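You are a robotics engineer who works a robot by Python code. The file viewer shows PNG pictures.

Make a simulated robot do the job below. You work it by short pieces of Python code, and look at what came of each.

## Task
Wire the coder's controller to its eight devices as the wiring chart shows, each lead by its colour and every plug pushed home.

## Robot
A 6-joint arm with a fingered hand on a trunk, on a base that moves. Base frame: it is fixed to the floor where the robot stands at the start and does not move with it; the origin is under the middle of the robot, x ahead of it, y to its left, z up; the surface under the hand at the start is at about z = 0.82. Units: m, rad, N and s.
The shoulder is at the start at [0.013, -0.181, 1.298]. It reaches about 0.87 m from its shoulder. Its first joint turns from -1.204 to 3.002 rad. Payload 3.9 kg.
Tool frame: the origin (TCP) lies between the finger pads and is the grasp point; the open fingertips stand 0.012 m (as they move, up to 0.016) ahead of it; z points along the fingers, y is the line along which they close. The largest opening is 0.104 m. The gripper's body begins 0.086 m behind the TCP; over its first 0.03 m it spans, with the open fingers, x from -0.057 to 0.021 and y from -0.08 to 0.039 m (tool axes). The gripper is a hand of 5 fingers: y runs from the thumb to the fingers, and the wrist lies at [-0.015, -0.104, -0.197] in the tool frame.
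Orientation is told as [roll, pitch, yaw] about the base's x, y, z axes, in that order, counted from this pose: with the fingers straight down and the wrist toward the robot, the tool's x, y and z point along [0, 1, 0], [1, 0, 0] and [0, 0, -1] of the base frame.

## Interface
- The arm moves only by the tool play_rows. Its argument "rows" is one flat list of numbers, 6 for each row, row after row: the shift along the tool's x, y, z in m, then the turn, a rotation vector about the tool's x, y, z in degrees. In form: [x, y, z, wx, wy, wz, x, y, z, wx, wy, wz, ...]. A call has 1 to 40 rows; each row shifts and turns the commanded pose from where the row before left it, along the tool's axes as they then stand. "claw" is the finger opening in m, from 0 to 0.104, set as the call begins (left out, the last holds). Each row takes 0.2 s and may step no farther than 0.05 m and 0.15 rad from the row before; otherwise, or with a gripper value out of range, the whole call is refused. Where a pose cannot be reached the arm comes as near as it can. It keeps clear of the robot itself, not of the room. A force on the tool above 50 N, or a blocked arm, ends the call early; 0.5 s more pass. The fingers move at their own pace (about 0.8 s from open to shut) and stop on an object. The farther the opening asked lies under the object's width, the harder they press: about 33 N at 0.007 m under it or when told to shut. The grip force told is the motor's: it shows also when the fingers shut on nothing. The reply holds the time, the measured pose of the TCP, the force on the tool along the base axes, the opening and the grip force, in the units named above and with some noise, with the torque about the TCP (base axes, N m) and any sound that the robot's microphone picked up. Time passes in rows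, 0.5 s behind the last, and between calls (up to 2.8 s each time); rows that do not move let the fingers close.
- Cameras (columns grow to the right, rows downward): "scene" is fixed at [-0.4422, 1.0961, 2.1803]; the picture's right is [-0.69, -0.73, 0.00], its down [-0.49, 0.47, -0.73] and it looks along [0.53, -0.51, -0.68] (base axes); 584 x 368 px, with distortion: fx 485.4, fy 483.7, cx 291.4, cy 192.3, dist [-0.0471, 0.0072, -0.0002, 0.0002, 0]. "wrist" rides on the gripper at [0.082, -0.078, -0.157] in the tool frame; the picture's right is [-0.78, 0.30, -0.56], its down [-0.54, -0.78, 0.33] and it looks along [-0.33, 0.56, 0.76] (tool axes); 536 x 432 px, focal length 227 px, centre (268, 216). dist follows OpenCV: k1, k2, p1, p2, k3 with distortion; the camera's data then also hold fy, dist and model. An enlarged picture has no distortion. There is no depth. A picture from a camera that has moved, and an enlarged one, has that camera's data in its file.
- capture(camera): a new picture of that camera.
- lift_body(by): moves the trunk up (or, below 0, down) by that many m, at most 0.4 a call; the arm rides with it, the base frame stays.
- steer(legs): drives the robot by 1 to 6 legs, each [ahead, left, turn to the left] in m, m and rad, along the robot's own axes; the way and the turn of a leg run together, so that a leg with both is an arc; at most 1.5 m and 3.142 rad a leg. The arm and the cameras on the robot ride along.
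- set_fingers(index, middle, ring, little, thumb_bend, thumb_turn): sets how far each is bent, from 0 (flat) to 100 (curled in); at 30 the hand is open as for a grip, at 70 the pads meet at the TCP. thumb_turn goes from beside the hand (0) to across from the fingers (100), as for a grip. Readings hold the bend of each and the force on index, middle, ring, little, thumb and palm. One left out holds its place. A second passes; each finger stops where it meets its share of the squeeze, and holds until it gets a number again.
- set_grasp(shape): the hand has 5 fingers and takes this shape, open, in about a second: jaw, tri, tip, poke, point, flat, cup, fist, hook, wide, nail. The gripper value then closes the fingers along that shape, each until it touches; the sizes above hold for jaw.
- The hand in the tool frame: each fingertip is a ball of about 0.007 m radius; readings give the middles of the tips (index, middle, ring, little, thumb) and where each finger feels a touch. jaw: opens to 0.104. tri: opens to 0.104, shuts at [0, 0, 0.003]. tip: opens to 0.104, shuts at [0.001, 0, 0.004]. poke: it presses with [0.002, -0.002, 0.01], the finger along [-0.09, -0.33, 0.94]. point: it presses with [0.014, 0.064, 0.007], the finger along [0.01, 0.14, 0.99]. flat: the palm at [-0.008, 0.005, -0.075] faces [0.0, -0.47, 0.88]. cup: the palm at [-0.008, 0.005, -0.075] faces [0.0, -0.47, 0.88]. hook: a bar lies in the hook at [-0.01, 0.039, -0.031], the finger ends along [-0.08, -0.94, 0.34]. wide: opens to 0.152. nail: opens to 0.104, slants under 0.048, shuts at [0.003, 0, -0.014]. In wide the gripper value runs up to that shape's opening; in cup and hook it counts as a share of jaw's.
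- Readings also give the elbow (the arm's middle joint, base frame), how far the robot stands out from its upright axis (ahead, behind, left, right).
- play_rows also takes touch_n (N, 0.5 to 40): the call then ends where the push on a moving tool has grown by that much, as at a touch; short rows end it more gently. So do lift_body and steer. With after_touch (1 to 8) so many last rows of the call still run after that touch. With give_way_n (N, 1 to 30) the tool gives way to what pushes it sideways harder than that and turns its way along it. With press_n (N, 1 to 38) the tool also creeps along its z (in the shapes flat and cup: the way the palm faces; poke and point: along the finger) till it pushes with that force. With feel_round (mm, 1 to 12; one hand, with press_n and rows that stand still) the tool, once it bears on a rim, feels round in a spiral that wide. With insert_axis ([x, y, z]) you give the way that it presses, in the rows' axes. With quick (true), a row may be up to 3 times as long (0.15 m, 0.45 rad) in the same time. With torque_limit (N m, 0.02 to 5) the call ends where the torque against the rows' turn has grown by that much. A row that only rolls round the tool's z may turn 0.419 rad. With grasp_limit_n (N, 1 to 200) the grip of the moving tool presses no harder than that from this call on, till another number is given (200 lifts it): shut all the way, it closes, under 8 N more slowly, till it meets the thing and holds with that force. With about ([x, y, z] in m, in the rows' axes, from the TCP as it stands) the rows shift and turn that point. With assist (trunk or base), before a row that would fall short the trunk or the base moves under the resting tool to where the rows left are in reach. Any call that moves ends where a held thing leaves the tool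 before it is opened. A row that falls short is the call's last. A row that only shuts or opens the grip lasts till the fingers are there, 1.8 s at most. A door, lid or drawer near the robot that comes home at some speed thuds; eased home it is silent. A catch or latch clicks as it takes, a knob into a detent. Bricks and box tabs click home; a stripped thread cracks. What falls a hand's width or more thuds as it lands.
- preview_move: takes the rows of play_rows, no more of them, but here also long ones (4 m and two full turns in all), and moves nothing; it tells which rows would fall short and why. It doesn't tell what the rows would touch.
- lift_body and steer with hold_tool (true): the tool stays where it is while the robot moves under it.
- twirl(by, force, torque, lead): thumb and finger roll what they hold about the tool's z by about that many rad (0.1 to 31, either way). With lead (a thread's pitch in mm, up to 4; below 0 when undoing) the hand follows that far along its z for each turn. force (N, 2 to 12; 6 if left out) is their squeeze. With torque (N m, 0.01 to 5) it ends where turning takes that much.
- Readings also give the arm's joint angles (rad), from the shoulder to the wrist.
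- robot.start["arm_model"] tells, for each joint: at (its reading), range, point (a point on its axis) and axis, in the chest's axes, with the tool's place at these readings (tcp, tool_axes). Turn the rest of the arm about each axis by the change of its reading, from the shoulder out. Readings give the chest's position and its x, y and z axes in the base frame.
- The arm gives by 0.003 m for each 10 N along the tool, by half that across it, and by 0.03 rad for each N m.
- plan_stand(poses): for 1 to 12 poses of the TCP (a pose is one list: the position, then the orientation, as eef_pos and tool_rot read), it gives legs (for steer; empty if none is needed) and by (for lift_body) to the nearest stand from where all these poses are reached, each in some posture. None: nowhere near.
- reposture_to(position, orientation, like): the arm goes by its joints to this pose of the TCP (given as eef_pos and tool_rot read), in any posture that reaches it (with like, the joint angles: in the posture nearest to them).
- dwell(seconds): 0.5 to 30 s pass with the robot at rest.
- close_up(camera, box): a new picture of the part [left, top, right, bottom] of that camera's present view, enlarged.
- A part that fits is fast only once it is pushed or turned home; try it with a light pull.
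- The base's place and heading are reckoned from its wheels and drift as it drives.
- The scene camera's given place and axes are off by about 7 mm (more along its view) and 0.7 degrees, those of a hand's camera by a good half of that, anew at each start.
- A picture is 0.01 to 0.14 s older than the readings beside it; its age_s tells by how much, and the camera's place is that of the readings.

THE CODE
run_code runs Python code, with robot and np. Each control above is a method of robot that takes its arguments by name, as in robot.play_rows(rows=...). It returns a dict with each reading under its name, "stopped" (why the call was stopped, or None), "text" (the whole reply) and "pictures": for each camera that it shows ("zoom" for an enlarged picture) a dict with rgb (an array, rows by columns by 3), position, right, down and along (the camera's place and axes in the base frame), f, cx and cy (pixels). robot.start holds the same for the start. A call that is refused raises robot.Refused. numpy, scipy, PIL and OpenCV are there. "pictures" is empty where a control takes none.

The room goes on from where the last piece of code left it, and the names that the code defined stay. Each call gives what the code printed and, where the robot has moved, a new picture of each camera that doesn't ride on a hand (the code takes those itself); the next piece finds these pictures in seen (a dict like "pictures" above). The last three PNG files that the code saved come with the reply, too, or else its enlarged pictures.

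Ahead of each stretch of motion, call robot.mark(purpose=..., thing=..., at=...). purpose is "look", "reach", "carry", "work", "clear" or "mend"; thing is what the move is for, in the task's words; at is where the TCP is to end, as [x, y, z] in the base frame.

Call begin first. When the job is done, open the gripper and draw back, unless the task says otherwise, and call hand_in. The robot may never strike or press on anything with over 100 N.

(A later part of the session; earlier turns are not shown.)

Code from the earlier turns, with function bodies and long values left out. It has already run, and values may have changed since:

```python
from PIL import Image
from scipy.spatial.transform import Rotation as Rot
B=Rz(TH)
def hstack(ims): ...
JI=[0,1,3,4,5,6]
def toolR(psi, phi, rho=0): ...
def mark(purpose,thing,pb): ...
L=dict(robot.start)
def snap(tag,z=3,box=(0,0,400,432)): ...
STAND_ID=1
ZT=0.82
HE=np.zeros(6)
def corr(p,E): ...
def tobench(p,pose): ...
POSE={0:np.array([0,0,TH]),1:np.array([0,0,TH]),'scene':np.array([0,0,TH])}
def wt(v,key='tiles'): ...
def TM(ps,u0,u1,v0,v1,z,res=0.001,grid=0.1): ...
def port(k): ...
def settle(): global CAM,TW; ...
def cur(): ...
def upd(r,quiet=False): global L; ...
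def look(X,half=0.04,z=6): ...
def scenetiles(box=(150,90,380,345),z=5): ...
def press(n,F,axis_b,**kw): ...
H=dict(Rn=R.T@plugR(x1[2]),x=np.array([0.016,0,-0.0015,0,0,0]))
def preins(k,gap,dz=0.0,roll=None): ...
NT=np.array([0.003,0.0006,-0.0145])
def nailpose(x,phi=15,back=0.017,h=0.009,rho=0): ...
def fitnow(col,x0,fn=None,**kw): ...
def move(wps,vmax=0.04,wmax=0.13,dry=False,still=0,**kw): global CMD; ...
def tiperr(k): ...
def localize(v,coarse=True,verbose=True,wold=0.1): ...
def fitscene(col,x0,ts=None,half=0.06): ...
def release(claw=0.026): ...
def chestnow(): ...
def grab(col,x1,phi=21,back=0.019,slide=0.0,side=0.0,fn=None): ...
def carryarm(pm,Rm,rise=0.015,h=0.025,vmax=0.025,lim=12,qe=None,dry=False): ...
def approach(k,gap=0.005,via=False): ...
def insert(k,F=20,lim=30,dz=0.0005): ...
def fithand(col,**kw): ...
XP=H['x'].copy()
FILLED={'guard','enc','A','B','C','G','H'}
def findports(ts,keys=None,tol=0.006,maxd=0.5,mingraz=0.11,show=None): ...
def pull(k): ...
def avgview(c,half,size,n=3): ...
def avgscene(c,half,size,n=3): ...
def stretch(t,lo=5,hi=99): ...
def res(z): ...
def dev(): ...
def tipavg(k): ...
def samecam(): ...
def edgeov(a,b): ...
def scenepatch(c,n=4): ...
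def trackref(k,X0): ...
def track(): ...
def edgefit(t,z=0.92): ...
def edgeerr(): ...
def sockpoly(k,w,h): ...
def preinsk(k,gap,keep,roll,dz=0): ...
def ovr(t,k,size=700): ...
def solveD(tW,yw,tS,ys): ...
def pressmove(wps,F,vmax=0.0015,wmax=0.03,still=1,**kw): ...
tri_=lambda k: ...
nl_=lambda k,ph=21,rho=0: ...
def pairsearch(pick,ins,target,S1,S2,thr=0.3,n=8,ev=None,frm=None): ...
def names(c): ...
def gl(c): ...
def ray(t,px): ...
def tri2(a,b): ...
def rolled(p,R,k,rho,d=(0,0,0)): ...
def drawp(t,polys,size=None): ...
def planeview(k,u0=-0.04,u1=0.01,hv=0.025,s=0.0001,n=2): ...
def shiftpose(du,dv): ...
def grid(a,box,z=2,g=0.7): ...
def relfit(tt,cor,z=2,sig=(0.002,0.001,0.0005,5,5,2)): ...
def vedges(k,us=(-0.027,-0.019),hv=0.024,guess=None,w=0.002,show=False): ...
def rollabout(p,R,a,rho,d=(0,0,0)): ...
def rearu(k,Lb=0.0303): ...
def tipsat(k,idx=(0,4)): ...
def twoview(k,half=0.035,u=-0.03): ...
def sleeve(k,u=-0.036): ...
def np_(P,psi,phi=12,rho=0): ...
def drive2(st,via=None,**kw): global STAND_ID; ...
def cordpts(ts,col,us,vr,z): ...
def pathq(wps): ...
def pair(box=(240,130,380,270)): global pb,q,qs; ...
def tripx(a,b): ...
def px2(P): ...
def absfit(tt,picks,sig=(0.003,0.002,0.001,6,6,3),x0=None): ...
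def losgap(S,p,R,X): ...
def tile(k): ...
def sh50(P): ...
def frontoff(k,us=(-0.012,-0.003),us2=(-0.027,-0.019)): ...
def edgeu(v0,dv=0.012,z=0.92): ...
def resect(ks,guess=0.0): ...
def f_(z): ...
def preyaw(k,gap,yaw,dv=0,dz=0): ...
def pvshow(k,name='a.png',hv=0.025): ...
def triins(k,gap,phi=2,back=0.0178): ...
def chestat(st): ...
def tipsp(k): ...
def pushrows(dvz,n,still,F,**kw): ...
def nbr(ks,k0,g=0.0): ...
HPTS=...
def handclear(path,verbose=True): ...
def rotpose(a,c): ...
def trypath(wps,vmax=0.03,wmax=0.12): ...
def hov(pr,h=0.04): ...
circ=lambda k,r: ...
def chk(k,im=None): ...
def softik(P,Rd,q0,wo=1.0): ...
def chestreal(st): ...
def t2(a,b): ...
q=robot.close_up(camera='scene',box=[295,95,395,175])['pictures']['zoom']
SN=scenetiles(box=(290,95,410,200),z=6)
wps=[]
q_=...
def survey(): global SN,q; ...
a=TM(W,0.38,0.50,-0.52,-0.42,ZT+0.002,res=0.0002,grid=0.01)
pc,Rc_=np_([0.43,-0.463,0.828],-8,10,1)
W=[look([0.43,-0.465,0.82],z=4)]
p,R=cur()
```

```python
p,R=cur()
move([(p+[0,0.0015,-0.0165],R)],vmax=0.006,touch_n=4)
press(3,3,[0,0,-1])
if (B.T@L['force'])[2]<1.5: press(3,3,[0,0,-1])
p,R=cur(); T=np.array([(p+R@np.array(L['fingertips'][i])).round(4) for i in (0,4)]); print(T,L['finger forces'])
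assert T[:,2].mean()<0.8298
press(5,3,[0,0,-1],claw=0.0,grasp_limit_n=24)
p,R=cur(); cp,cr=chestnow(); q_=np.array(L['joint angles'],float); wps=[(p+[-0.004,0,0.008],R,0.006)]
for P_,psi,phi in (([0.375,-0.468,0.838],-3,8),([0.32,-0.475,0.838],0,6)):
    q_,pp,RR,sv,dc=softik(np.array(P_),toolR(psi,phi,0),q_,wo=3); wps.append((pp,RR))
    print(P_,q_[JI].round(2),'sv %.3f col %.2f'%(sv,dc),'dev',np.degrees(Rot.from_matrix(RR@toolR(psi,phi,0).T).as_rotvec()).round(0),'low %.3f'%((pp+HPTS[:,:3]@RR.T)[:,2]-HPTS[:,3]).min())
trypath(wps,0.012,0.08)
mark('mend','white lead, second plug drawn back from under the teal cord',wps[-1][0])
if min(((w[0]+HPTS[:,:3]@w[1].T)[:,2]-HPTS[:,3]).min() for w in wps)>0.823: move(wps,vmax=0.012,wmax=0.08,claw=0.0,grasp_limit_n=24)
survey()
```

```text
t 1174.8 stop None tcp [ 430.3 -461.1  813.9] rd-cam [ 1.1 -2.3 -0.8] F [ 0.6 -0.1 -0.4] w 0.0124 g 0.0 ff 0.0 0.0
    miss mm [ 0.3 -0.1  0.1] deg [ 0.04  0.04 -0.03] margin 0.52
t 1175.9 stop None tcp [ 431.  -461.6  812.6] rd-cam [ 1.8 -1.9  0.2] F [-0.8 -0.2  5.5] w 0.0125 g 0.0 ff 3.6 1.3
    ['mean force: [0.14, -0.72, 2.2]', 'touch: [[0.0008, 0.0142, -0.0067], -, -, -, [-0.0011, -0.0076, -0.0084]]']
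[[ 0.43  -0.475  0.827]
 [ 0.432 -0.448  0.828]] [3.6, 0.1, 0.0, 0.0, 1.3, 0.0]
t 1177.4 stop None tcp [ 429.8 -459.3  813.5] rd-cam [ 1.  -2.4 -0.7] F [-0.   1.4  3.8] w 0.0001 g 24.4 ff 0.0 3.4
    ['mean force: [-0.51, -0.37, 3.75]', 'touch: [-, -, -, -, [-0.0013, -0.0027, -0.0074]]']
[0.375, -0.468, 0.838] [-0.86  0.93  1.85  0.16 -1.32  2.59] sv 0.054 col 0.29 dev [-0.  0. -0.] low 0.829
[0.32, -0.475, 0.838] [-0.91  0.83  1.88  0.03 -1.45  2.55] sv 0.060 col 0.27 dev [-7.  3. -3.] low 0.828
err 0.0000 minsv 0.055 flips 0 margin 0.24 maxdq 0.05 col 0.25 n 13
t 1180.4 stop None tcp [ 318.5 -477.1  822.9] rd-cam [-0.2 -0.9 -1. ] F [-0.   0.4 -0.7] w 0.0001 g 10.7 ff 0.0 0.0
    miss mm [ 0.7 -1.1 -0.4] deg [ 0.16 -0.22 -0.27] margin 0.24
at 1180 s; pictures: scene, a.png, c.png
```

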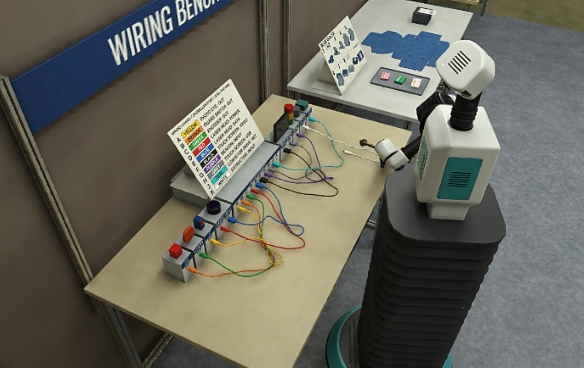

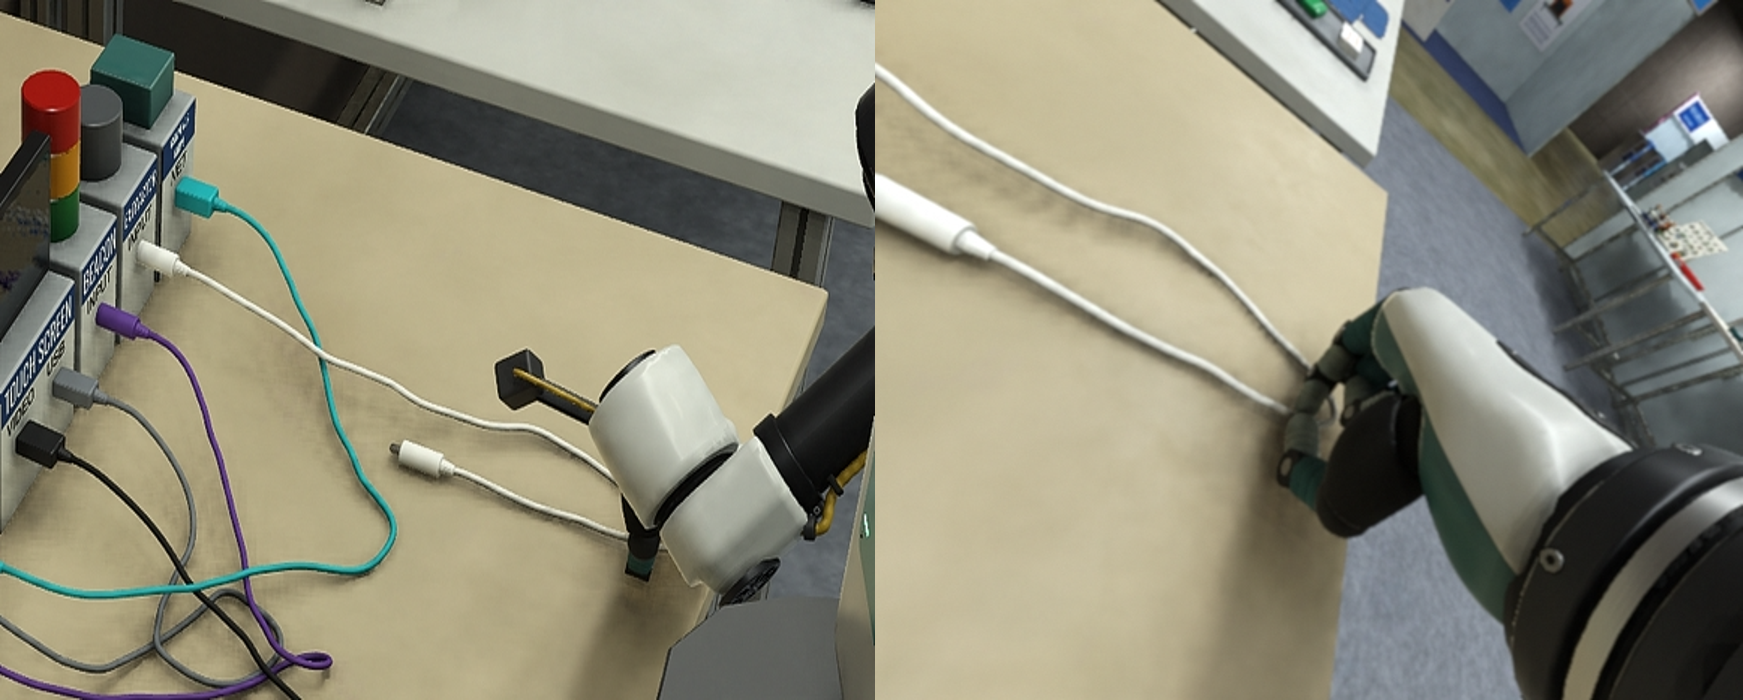

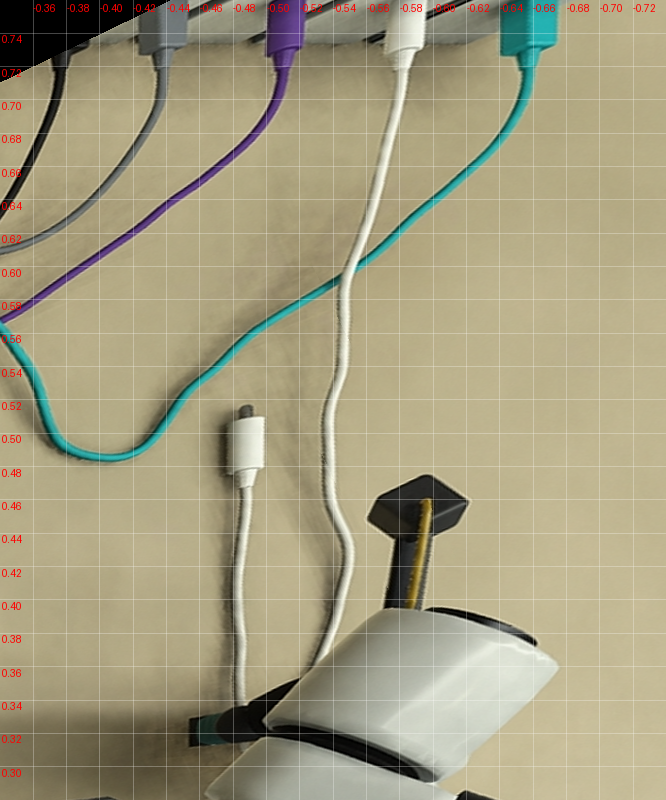

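```python
p,R=cur(); cp,cr=chestnow(); q_=np.array(L['joint angles'],float); wps=[]
for P_,psi,phi in (([0.322,-0.51,0.838],3,6),([0.331,-0.548,0.834],6,6)):
    q_,pp,RR,sv,dc=softik(np.array(P_),toolR(psi,phi,0),q_,wo=3); wps.append((pp,RR))
    print(P_,q_[JI].round(2),'sv %.3f col %.2f'%(sv,dc),'dev',np.degrees(Rot.from_matrix(RR@toolR(psi,phi,0).T).as_rotvec()).round(0),'low %.3f'%((pp+HPTS[:,:3]@RR.T)[:,2]-HPTS[:,3]).min())
assert min(((w[0]+HPTS[:,:3]@w[1].T)[:,2]-HPTS[:,3]).min() for w in wps)>0.821
move(wps,vmax=0.012,wmax=0.08)
p,R=cur(); mark('clear','white lead',p+[0,0,0.04])
upd(robot.play_rows(rows=[0.]*6,claw=0.012))
p,R=cur(); move([(p+[0.004,0,0.035],R)],vmax=0.01)
survey()
```

```text
[0.322, -0.51, 0.838] [-0.92  0.88  1.8   0.04 -1.42  2.53] sv 0.060 col 0.28 dev [-11.   5.  -5.] low 0.827
[0.331, -0.548, 0.834] [-0.92  0.93  1.69  0.07 -1.32  2.5 ] sv 0.061 col 0.29 dev [-12.   5.  -6.] low 0.822
t 1182.2 stop None tcp [ 328.3 -550.3  818.7] rd-cam [-0.4 -3.   0.5] F [-0.4 -0.8 -0.3] w 0.0001 g 10.7 ff 0.0 0.1
    miss mm [ 0.3  0.1 -0.8] deg [-0.2   0.29 -0.13] margin 0.23
t 1183.5 stop None tcp [ 328.5 -550.   819.2] rd-cam [-0.4 -2.9  0.4] F [-0.1  0.5 -0.1] w 0.0138 g 0.1 ff 0.0 0.0
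    ['mean force: [-0.16, 0.16, 0.03]']
NOT MOVED 0.0 0.03698729754194063 1.2047756381010057 would fall short: row 6 (row 6: joint 1 at its end (1 is at the shoulder); short by 0.005 m and 0.0 rad; no clear posture reaches the last pose from here; it does with the base 0.0 m ahead and 0.1 to the left; it does with the tool turned by [-0.105, -0.244, 0.035] rad about the base axes; with assist the robot looks for a place from which the rows are in reach)
fingertips at the last pose, as now bent (base frame): [[0.522, -0.413, 0.87], [0.501, -0.395, 0.9], [0.485, -0.397, 0.907], [0.473, -0.4, 0.913], [0.51, -0.388, 0.866]]
Traceback (most recent call last):
  File "code605", line 9, in <module>
    p,R=cur(); move([(p+[0.004,0,0.035],R)],vmax=0.01)
               ~~~~^^^^^^^^^^^^^^^^^^^^^^^^^^^^^^^^^^^
  File "code51", line 10, in move
    print('NOT MOVED',mg,we,ez,pv['text']); raise Stop('path')
                                            ^^^^^^^^^^^^^^^^^^
Stop: path
at 1184 s; pictures: scene
```

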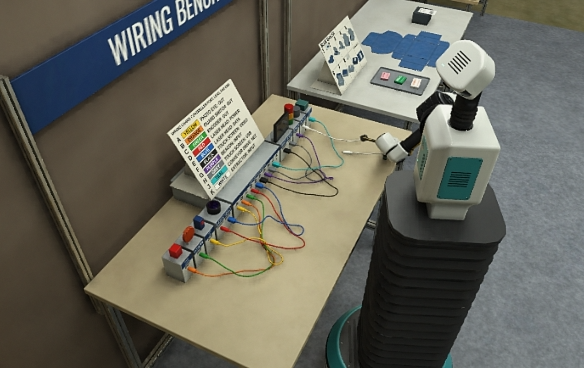

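```python
p,R=cur(); cp,cr=chestnow(); q_=np.array(L['joint angles'],float); wps=[]; tip=p+R@NT
for d_ in ([0.002,0,0.018],[0.008,0.003,0.04]):
    q_,pp,RR,sv,dc=softik(tip+d_,R,q_,wo=3); wps.append((pp,RR))
    print(q_[JI].round(2),'sv %.3f'%sv,'dev',np.degrees(Rot.from_matrix(RR@R.T).as_rotvec()).round(0))
move(wps,vmax=0.01,wmax=0.08)
survey()
```

```text
[-0.91  0.95  1.73  0.09 -1.45  2.49] sv 0.054 dev [-3.  1. -2.]
[-0.91  0.99  1.78  0.11 -1.56  2.51] sv 0.045 dev [-7.  2. -3.]
t 1185.5 stop None tcp [ 336.3 -548.2  859.9] rd-cam [ 1.5 -3.5 -0.8] F [-0.4 -0.1  0.4] w 0.0137 g 0.0 ff 0.0 0.0
    miss mm [0.5 0.3 0.3] deg [-0.08 -0.37  0.18] margin 0.24
at 1186 s; pictures: scene, a.png, c.png
```

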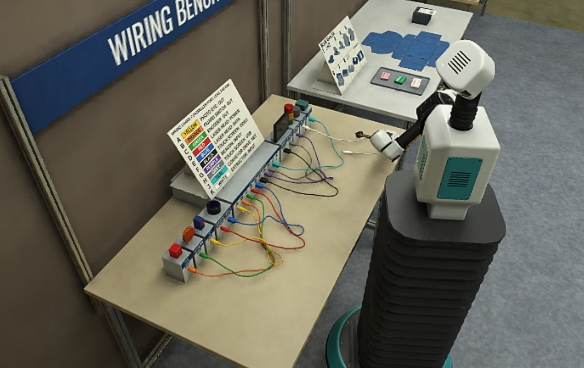

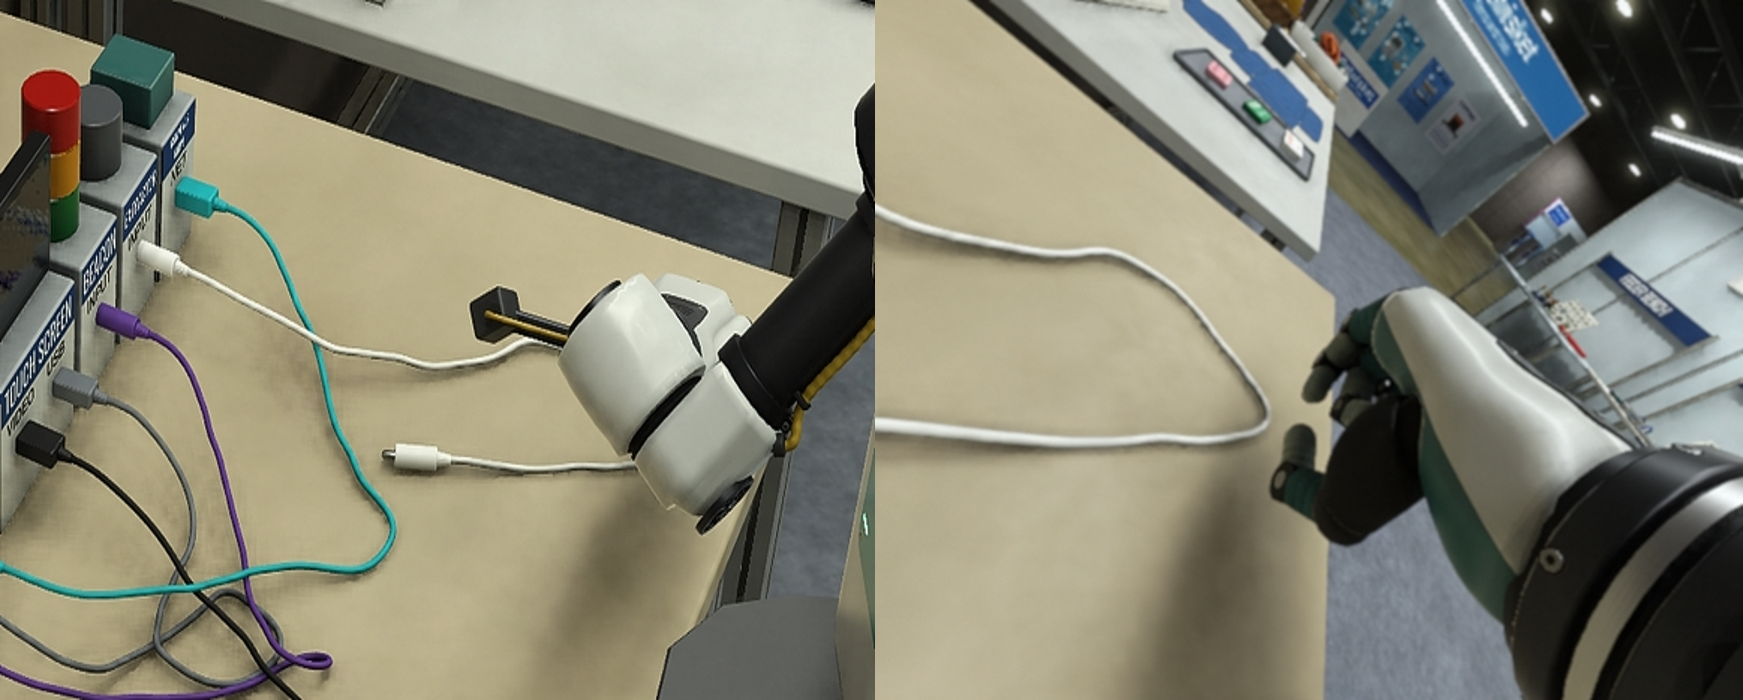

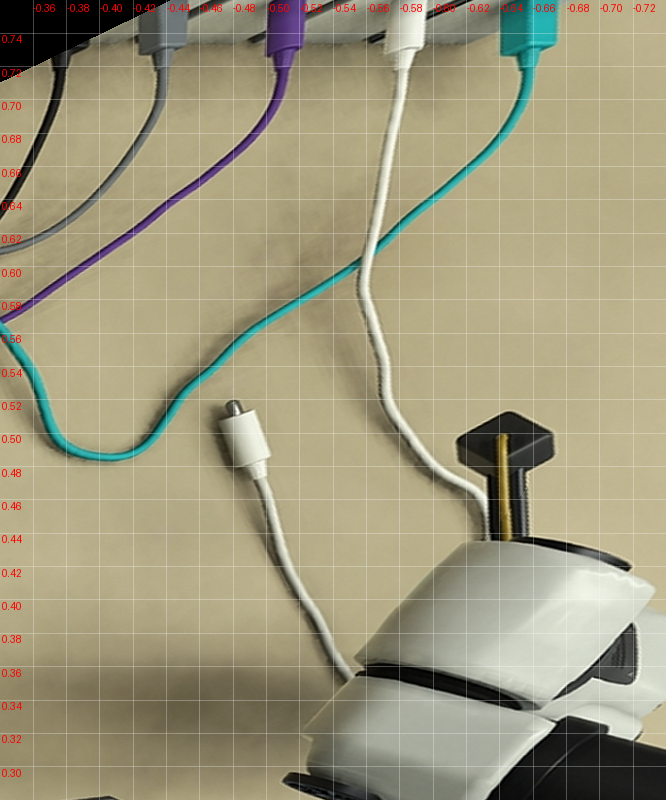

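```python
xW2,o2=fitscene('white',[0.509,-0.479,20])
p,R=cur(); cp,cr=chestnow(); pg,Rg=nailpose(xW2,21,0.019,h=0.0075)
q_=np.array(L['joint angles'],float); q_,pp,RR,sv,dc=softik(np.array([0.42,-0.515,0.868]),toolR(12,15,0),q_); wps=[(pp,RR),(pg+[0,0,0.022],Rg)]
Qs=trypath(wps+[(pg,Rg)],0.025,0.1); print(Qs[-1].round(2))
mark('reach','white lead, second plug',pg)
move(wps,vmax=0.025,wmax=0.1,claw=0.025)
xb,ob=fitnow('white',xW2,srch=(0.004,0.002,0.001)); hstack([o2.resize((420,420)),ob,Image.fromarray(CAM['rgb'])]).save('a.png')
```

```text
white [ 510.2 -480. ] 20.0 95 0.21
err 0.0000 minsv 0.042 flips 0 margin 0.23 maxdq 0.12 col 0.27 n 10
[-0.65  0.88  0.    1.49 -0.08 -0.76  2.37]
t 1187.9 stop None tcp [ 493.2 -486.   833.6] rd-cam [ 1.9 -2.6  0.4] F [ 0.5 -0.7  0.2] w 0.025 g 0.0 ff 0.0 0.0
    miss mm [-1.3 -0.8 -1.3] deg [-0.06  0.55  0.15] margin 0.23
fit [ 510.2 -475.9] [19.3] n 73 rms 0.27
at 1188 s; pictures: scene, a.png
```

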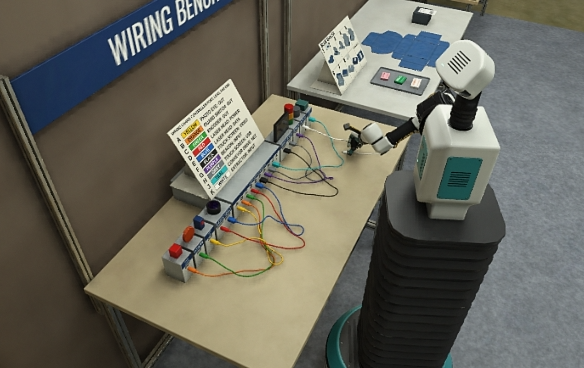

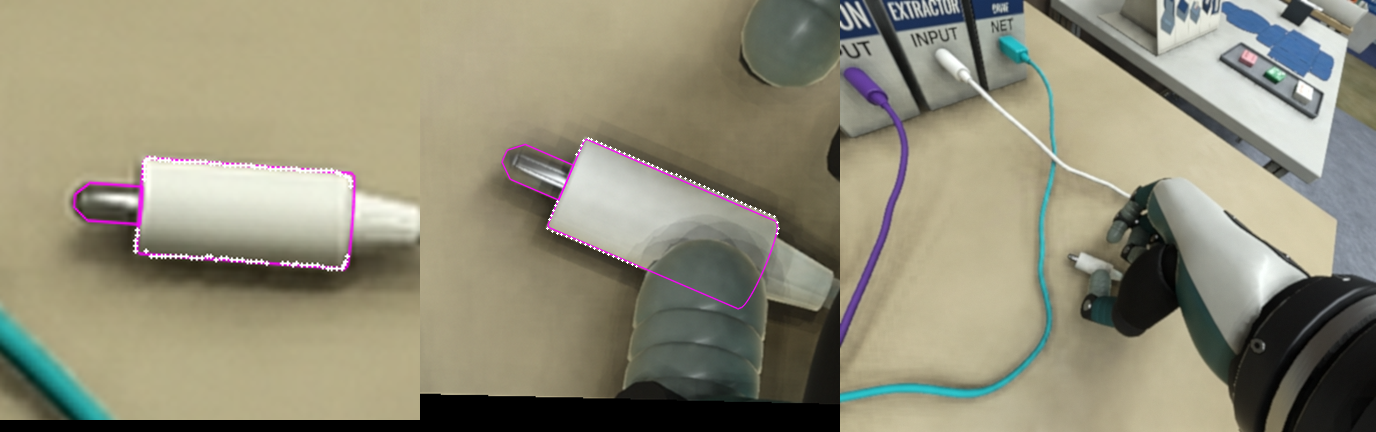

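```python
xW2=xb.copy()
grab('white',xW2,phi=21)
print(H['x'],H['col'])
H['roll']=20.0
pm,Rm=preins('K',0.045,dz=0.008); print(pm)
carryarm(pm,Rm,rise=0.035,h=0.03,lim=9,dry=True)
```

```text
t 1189.4 stop None tcp [ 494.6 -479.9  813.2] rd-cam [ 2.1 -2.5 -0.3] F [-0.5 -0.5  2. ] w 0.0251 g 0.1 ff 0.3 1.6
    ['touch: [-, -, -, -, [-0.0022, -0.0229, -0.0083]]']
    miss mm [0.3 0.9 0.3] deg [ 0.33 -0.06 -0.04] margin 0.42
   tips z [0.827 0.828] [0.3, 0.0, 0.0, 0.0, 1.6, 0.0]
fit [ 510.8 -475.5] [20.2] n 93 rms 0.10
t 1191.8 stop None tcp [ 494.4 -480.   812.8] rd-cam [ 2.  -2.5 -0.2] F [-0.4 -0.1  3.1] w 0.0092 g 5.3 ff 6.3 5.2
    ['mean force: [-0.67, -0.07, 3.09]', 'touch: [[0.002, 0.0078, -0.012], -, -, -, [0.0032, -0.0081, -0.0143]]']
start [18.7 -1.3 -1.6]
in hand: ahead,left,up mm [19.2  0.2 -1.1] yaw,pitch,roll [ 0.7 -1.7 -0.1] n 59 rms 0.11 score 47
[ 0.019  0.    -0.001  0.673 -1.746 -0.148] white
[ 0.664 -0.252  0.865]
jplan qe [ 0.25  0.39  1.35 -0.03 -1.42  2.1 ] min sv 0.052 flips 0 elbow 1.06 col 0.14 max tilt 30
[[0.494, -0.48, 0.843], [0.524, -0.442, 0.868], [0.55, -0.404, 0.883], [0.579, -0.366, 0.888], [0.608, -0.327, 0.887], [0.635, -0.29, 0.879], [0.664, -0.252, 0.865]]
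path n 18 margin 0.39 err 0.0000 elbow z 1.056 maxdq 0.11 qend [ 0.25  0.39  1.35 -0.03 -1.42  2.1 ]
every row is in reach
at 1192 s; pictures: scene, a.png
```

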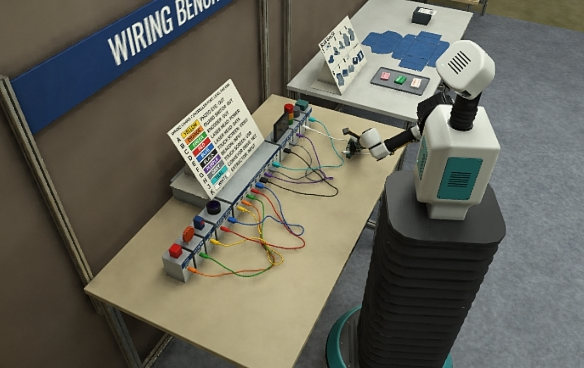

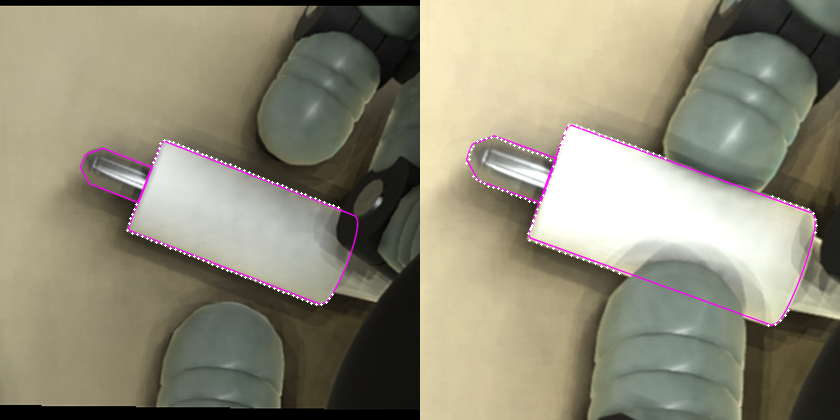

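```python
mark('carry','white plug to controller socket K',pm)
carryarm(pm,Rm,rise=0.04,h=0.03,lim=9)
im=fithand('white',xprior=XP,size=420)
v=snap('wK',5,(0,0,330,432)); print(findports(wt(v),tol=0.012))
tiperr('K'); chk('K',im)
q=robot.close_up(camera='scene',box=[245,90,405,215])['pictures']['zoom']; hstack([Image.fromarray(q['rgb']).resize((896,700)),Image.fromarray(CAM['rgb']).resize((868,700))]).save('b.png')
```

```text
jplan qe [ 0.25  0.39  1.35 -0.03 -1.42  2.1 ] min sv 0.051 flips 0 elbow 1.06 col 0.14 max tilt 30
[[0.494, -0.48, 0.843], [0.524, -0.442, 0.868], [0.55, -0.404, 0.885], [0.579, -0.366, 0.893], [0.608, -0.328, 0.892], [0.635, -0.29, 0.881], [0.664, -0.252, 0.865]]
t 1196.6 stop None tcp [ 661.8 -252.2  863.5] rd-cam [ 3.6 -2.2  1.8] F [-0.1  0.3  0. ] w 0.0084 g 3.9 ff 4.3 4.3
    ['touch: [[0.0034, 0.0057, -0.0128], -, -, -, [0.0027, -0.0082, -0.0145]]']
    miss mm [-1.7 -0.2 -1.1] deg [-0.15 -0.21 -0.03] margin 0.39
in hand: ahead,left,up mm [18.9 -0.2 -2.3] yaw,pitch,roll [ 2.6 -2.2 -0.2] n 55 rms 0.25 score 39
{'K': (array([-0.36 ,  0.051,  0.932]), (np.float64(0.0014464273314353099), np.float64(-0.000997572138298479), np.float64(0.0066), np.float64(0.0064), np.float64(3.520244444444444e-05)), np.float64(0.20110816265328646))}
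tip - socket mm [-47.1   0.8   5.9] yaw,pitch,roll [ 2.   0.4 19.7]
Traceback (most recent call last):
  File "code609", line 5, in <module>
    tiperr('K'); chk('K',im)
                 ~~~^^^^^^^^
  File "code585", line 5, in chk
    ims=[drawp(tw,[(circ(k,0.0033),(0,255,255)),ax,sx]),drawp(ts,[(circ(k,0.0033),(0,255,255)),ax,sx])]
                    ~~~~^^^^^^^^^^
  File "code584", line 4, in <lambda>
    tw=avgview(port('extr'),0.02,500,n=2); a=np.linspace(0,2*np.pi,24); circ=lambda k,r:port(k)+np.c_[0*a,r*np.cos(a),r*np.sin(a)]
                                                                                                      ~^~
TypeError: unsupported operand type(s) for *: 'int' and 'Image'
at 1197 s; pictures: scene, 5249_zoom.png, 5250_zoom.png, 5251_zoom.png
```

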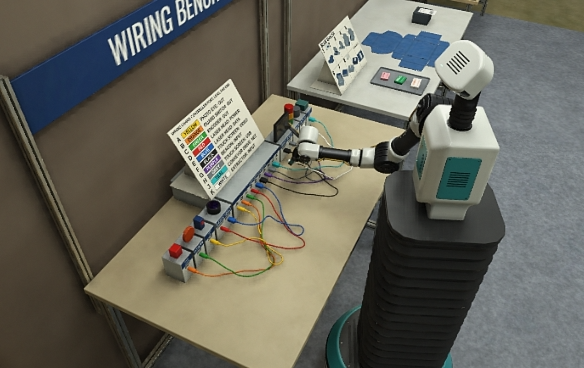

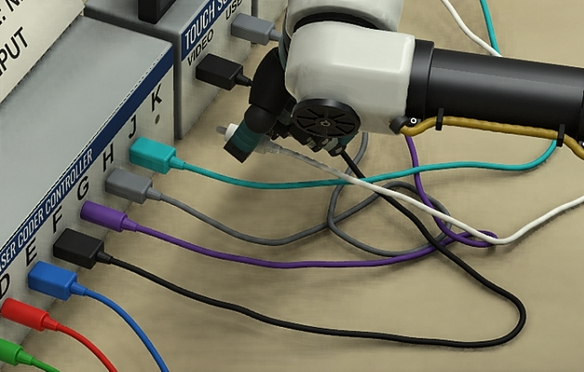

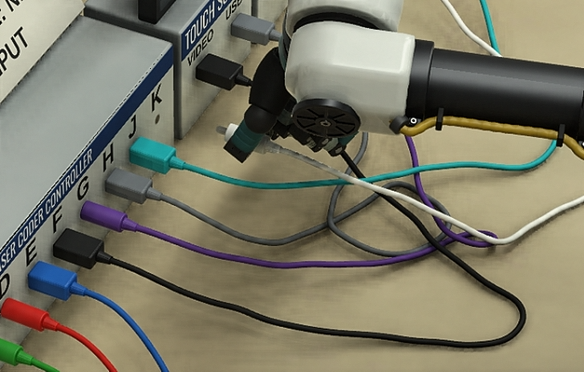

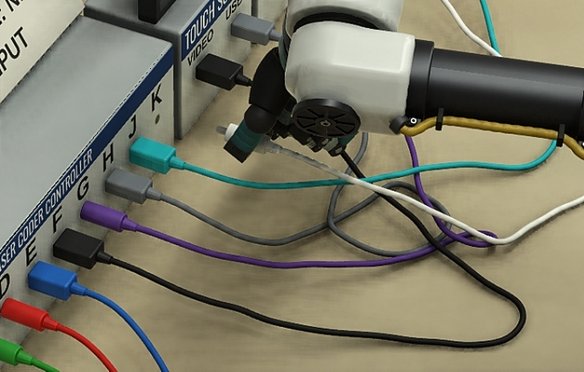

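```python
def circ(k,r):
    an=np.linspace(0,2*np.pi,24); return port(k)+np.c_[0*an,r*np.cos(an),r*np.sin(an)]
localize(v,coarse=False); settle()
im=fithand('white',xprior=XP,size=420); tiperr('K')
im=approach('K'); chk('K',im)
Image.fromarray(look(port('K')+[-0.02,0.015,0],z=3)['rgb']).resize((1072,864)).save('b.png')
```

```text
located; shift mm [ 0.3 -1.5] yaw 0.00 stand [ 0.052  0.009 21.512  0.049] resid dv,dz {'K': (0.0, -0.0)}
in hand: ahead,left,up mm [18.9 -0.2 -2.2] yaw,pitch,roll [ 2.5 -2.2 -0.2] n 56 rms 0.27 score 41
tip - socket mm [-46.8  -0.8   5.9] yaw,pitch,roll [ 1.9  0.4 19.8]
   end q [ 0.51  0.35  0.95 -0.09 -1.27  2.07]
   arm clearance 0.046 ('cam', array([ 0.741, -0.244,  1.057]))
t 1198.1 stop None tcp [ 706.2 -252.1  857.1] rd-cam [ 1.8 -1.3 -0.2] F [-0.5  0.4  0.2] w 0.0084 g 3.9 ff 4.3 4.3
    ['touch: [[0.0034, 0.0054, -0.013], -, -, -, [0.0039, -0.0076, -0.0143]]']
    miss mm [ 2.2 -0.1 -0.7] deg [0.2  0.11 0.32] margin 0.60
in hand: ahead,left,up mm [19.  -0.1 -2.1] yaw,pitch,roll [ 3.5 -2.7  0. ] n 57 rms 0.21 score 38
tip - socket mm [-2.7  0.6 -0.7] yaw,pitch,roll [ 1.4 -0.3 20.4]
at 1198 s; pictures: scene, a.png, b.png
```

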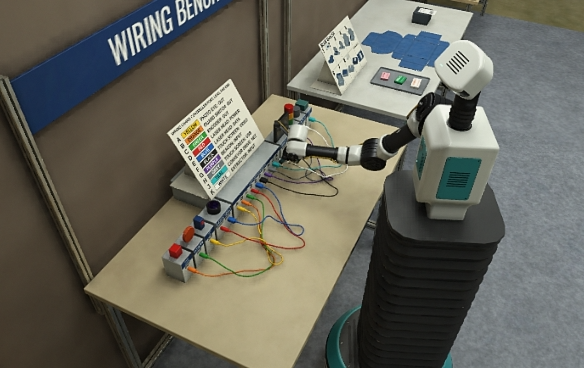

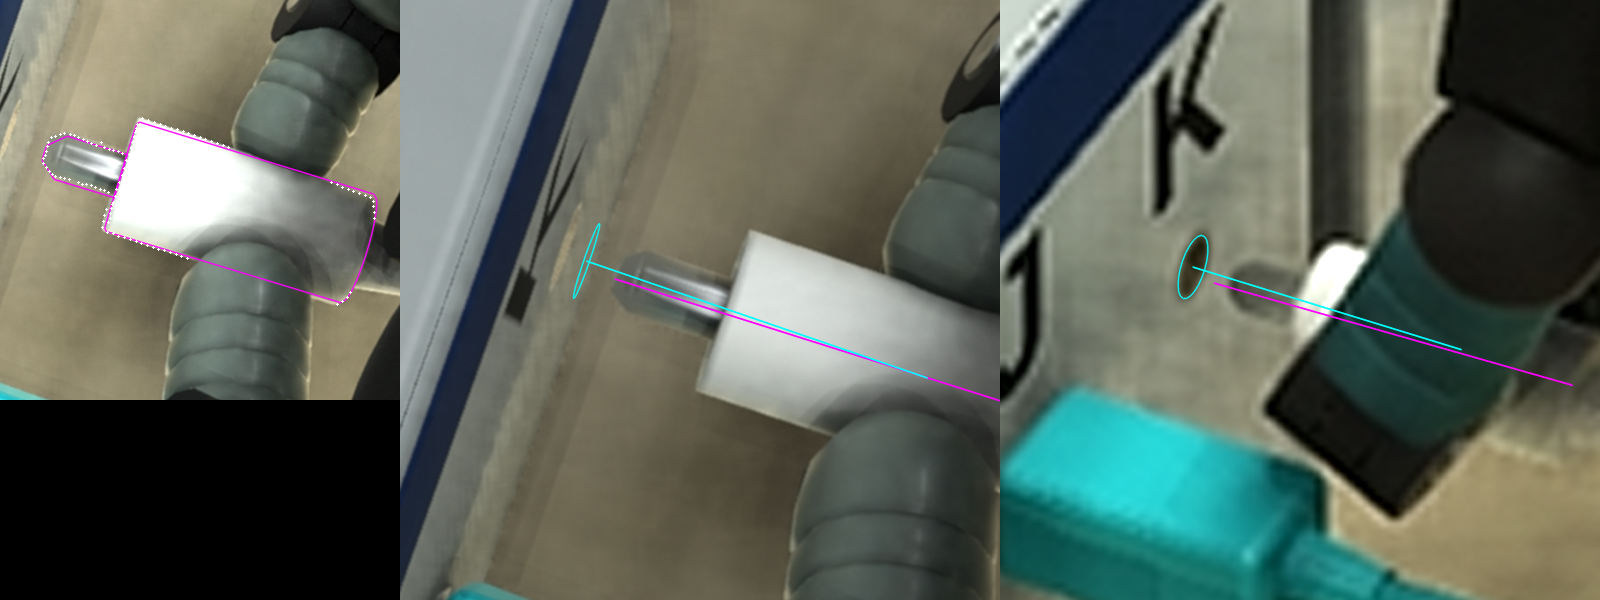

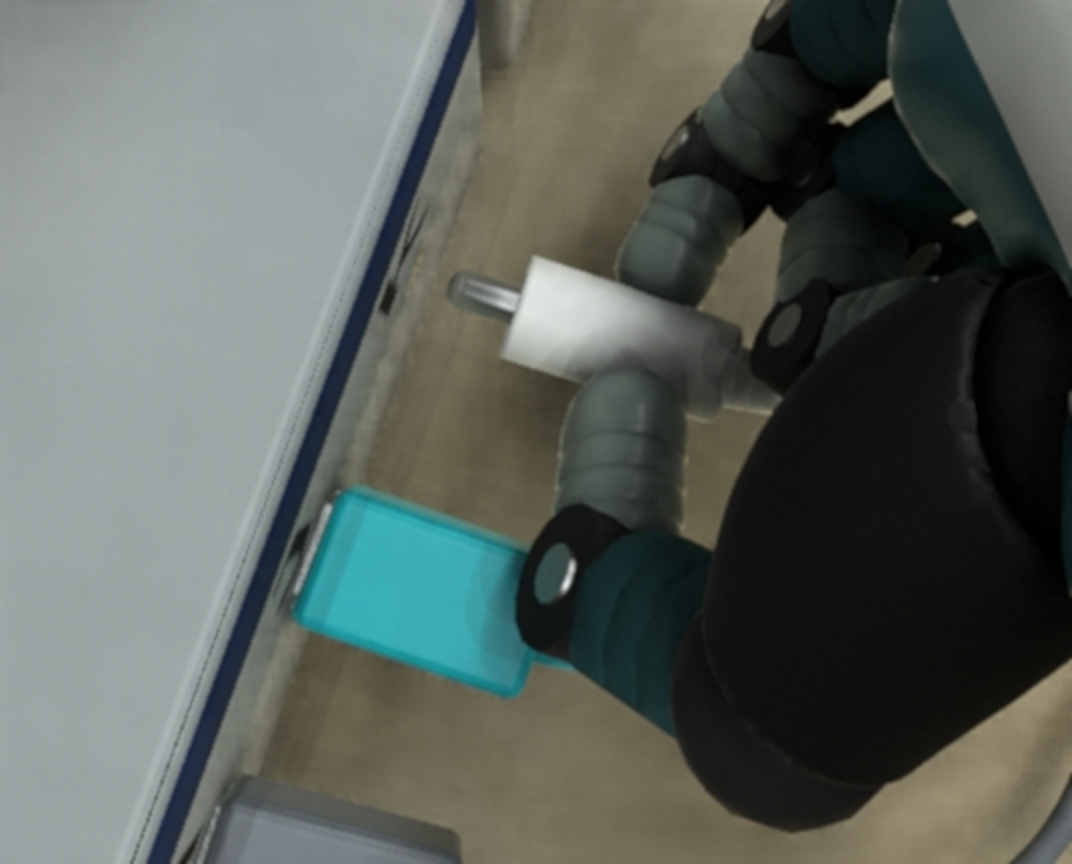

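```python
shiftpose(0.0018,0.0004); settle()
p,R=cur()
mark('work','white lead plug into controller socket K',p+[0.016,0,0])
ok,ims=insert('K',F=19,lim=27,dz=0.0003)
chk('K')
hstack(ims).save('b.png')
```

```text
tip - socket mm [-4.5  0.2 -0.7] yaw,pitch,roll [ 1.4 -0.3 20.4]
t 1200.4 stop stopped in row 8: the force on the tool changed by as much as was asked; the commanded pose now lies on the row's line, as far along as the tool got tcp [ 712.  -252.4  859.7] rd-cam [ 2.  -3.4 -0.3] F [-3.2 -0.5 -0.8] w 0.0077 g 8.8 ff 8.1 7.9
    ['touch: [[0.0029, 0.006, -0.0127], -, -, -, [0.0022, -0.0081, -0.0145]]', "stopped in row 8: the force on the tool changed by as much as was asked; the commanded pose now lies on the row's line, as far along as the tool got"]
    miss mm [-3.9  0.4  1.6] deg [-0.04 -0.01 -0.14] margin 0.68
tip - socket mm [3.1 0.3 1.9] yaw,pitch,roll [ 1.2 -0.3 20.3]
   grip point off axis mm [-0.3  2.1]
t 1201.4 stop None tcp [ 713.4 -252.3  858.2] rd-cam [ 0.9 -1.8  1.2] F [-4.1 -1.1  0.3] w 0.0059 g 27.2 ff 23.8 23.2
    ['touch: [[0.003, 0.0052, -0.0116], -, -, -, [0.0043, -0.0082, -0.0129]]']
    miss mm [ 0.9 -0.2 -0.2] deg [ 0.04 -0.   -0.02] margin 0.69
   now [-0.2  0.5]
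tip - socket mm [4.5 0.4 0.4] yaw,pitch,roll [ 1.2 -0.2 20.4]
t 1202.8 stop None tcp [ 720.1 -253.3  857. ] rd-cam [ 1.1 -2.   1.4] F [-11.1   0.9   0.3] w 0.0062 g 26.9 ff 25.7 25.5
    ['mean force: [-8.7, -3.95, 0.27]', 'touch: [[0.003, 0.0048, -0.0104], -, -, -, [0.003, -0.0078, -0.0123]]', 'heard: snap']
tip - socket mm [11.3 -0.6 -0.8] yaw,pitch,roll [ 1.3 -0.4 20.2]
SNAP
at 1203 s; pictures: scene, a.png, b.png
```

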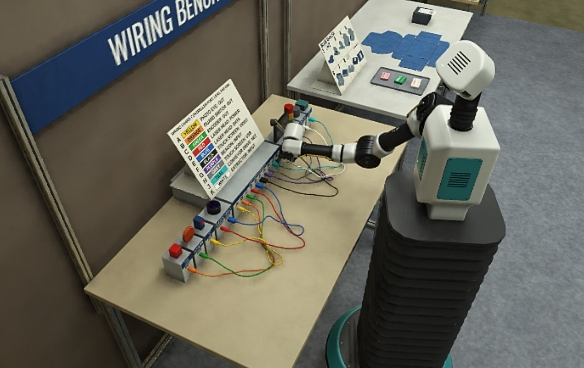

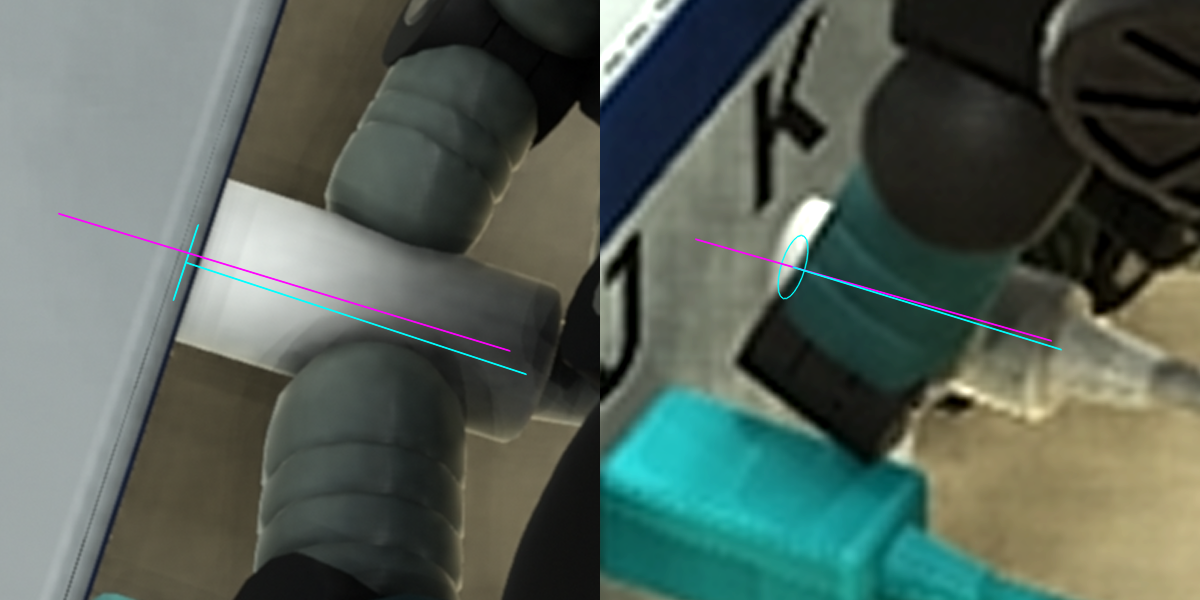

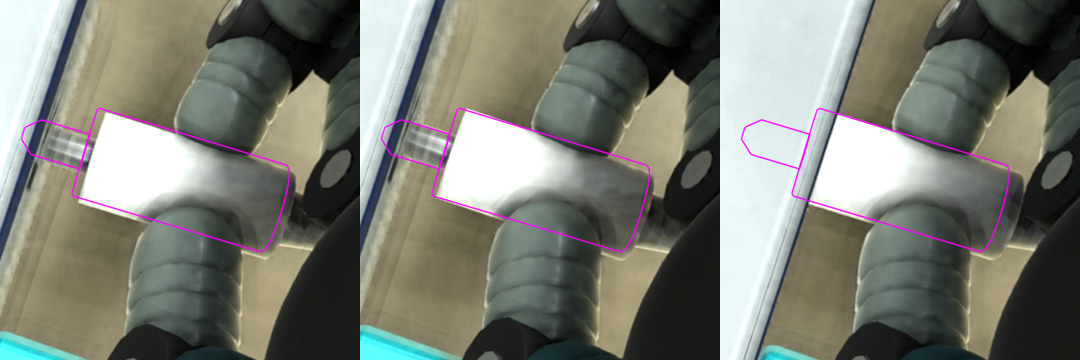

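```python
p,R=cur()
mark('work','white lead plug in K: light pull check',p-[0.002,0,0])
print(pull('K'))
chk('K')
```

```text
t 1204.0 stop None tcp [ 717.6 -252.   858.3] rd-cam [ 1.  -1.7 -0.7] F [ 5.5 -0.8 -1.8] w 0.0058 g 27.1 ff 25.4 23.2
    ['mean force: [0.89, -0.69, -1.08]', 'touch: [[0.0053, 0.0062, -0.0115], -, -, -, [0.004, -0.0079, -0.0127]]']
tip - socket mm [8.7 0.8 0.6] yaw,pitch,roll [ 1.4 -0.2 20.3]
(np.float64(5.519278068032737), array([0.009, 0.001, 0.001]))
at 1204 s; pictures: scene, a.png
```

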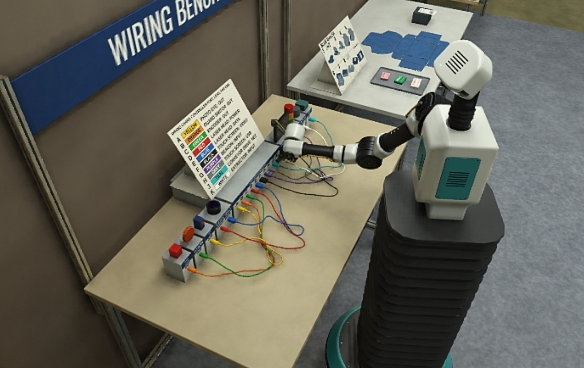

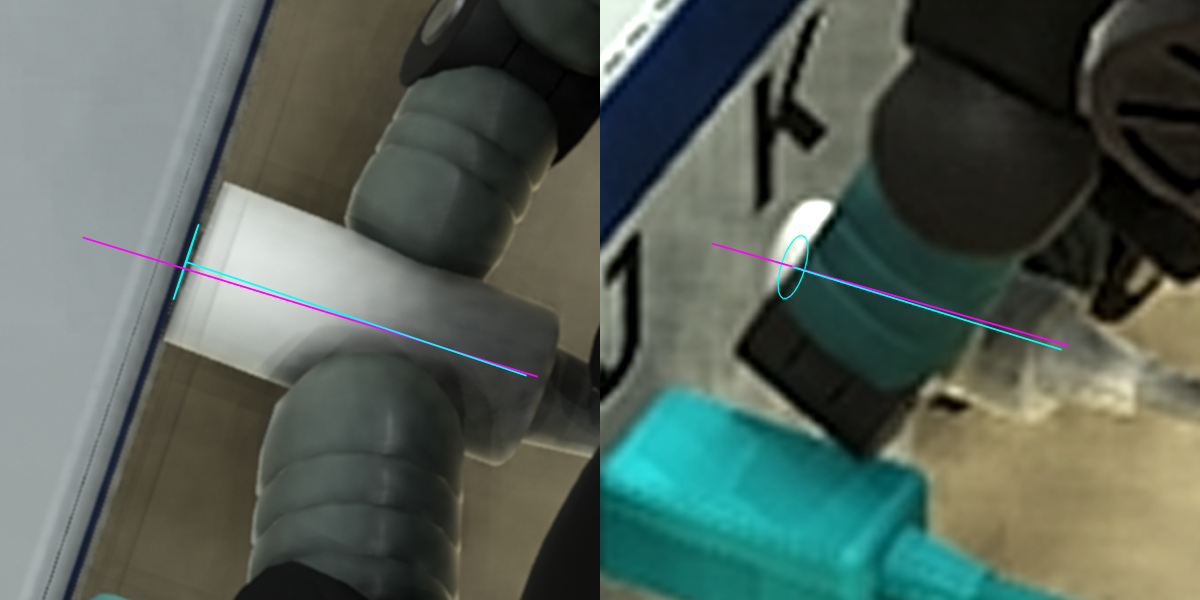

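```python
w=robot.capture(camera='wrist')['pictures']['wrist']['rgb']
Image.fromarray(w).resize((1072,864),Image.LANCZOS).save('a.png')
ts=stretch(avgscene(port('K')+[-0.05,0,0],0.08,800,n=3),1,99.5)
Image.fromarray(ts['rgb']).save('b.png')
```

```text
at 1204 s; pictures: a.png, b.png
```

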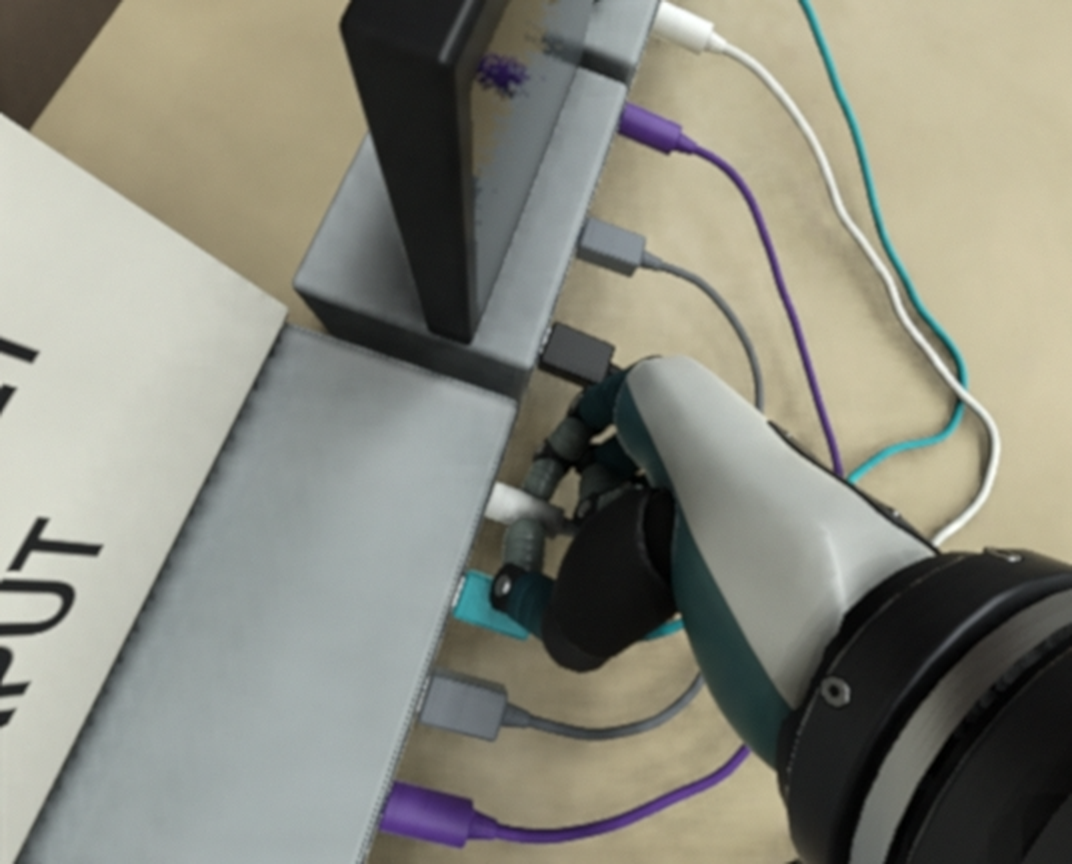

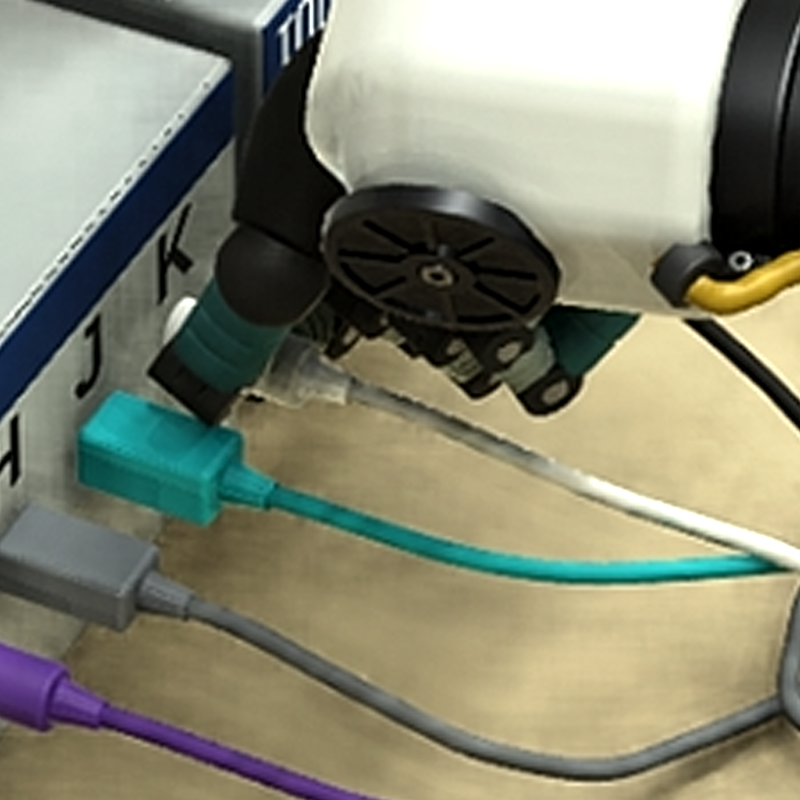

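```python
p,R=cur()
mark('clear','white lead plug in K',p+[-0.002,0,0.028])
release(0.018)
FILLED.add('K')
ts=stretch(avgscene(port('K')+[-0.02,0.015,0],0.04,600,n=2),1,99.5)
tw=avgview(port('K')+[-0.015,0.015,0],0.04,600,n=2)
hstack([Image.fromarray(tw['rgb']),Image.fromarray(ts['rgb'])]).save('a.png')
```

```text
t 1206.2 stop None tcp [ 717.8 -251.9  858.1] rd-cam [ 1.  -1.7 -0.6] F [-0.6  0.1  0.1] w 0.0201 g 0.0 ff 0.2 0.1
    ['mean force: [-0.1, 0.0, 0.18]', 'touch: [[0.0044, 0.0553, -0.0405], -, -, -, -]']
at 1206 s; pictures: scene, a.png
```

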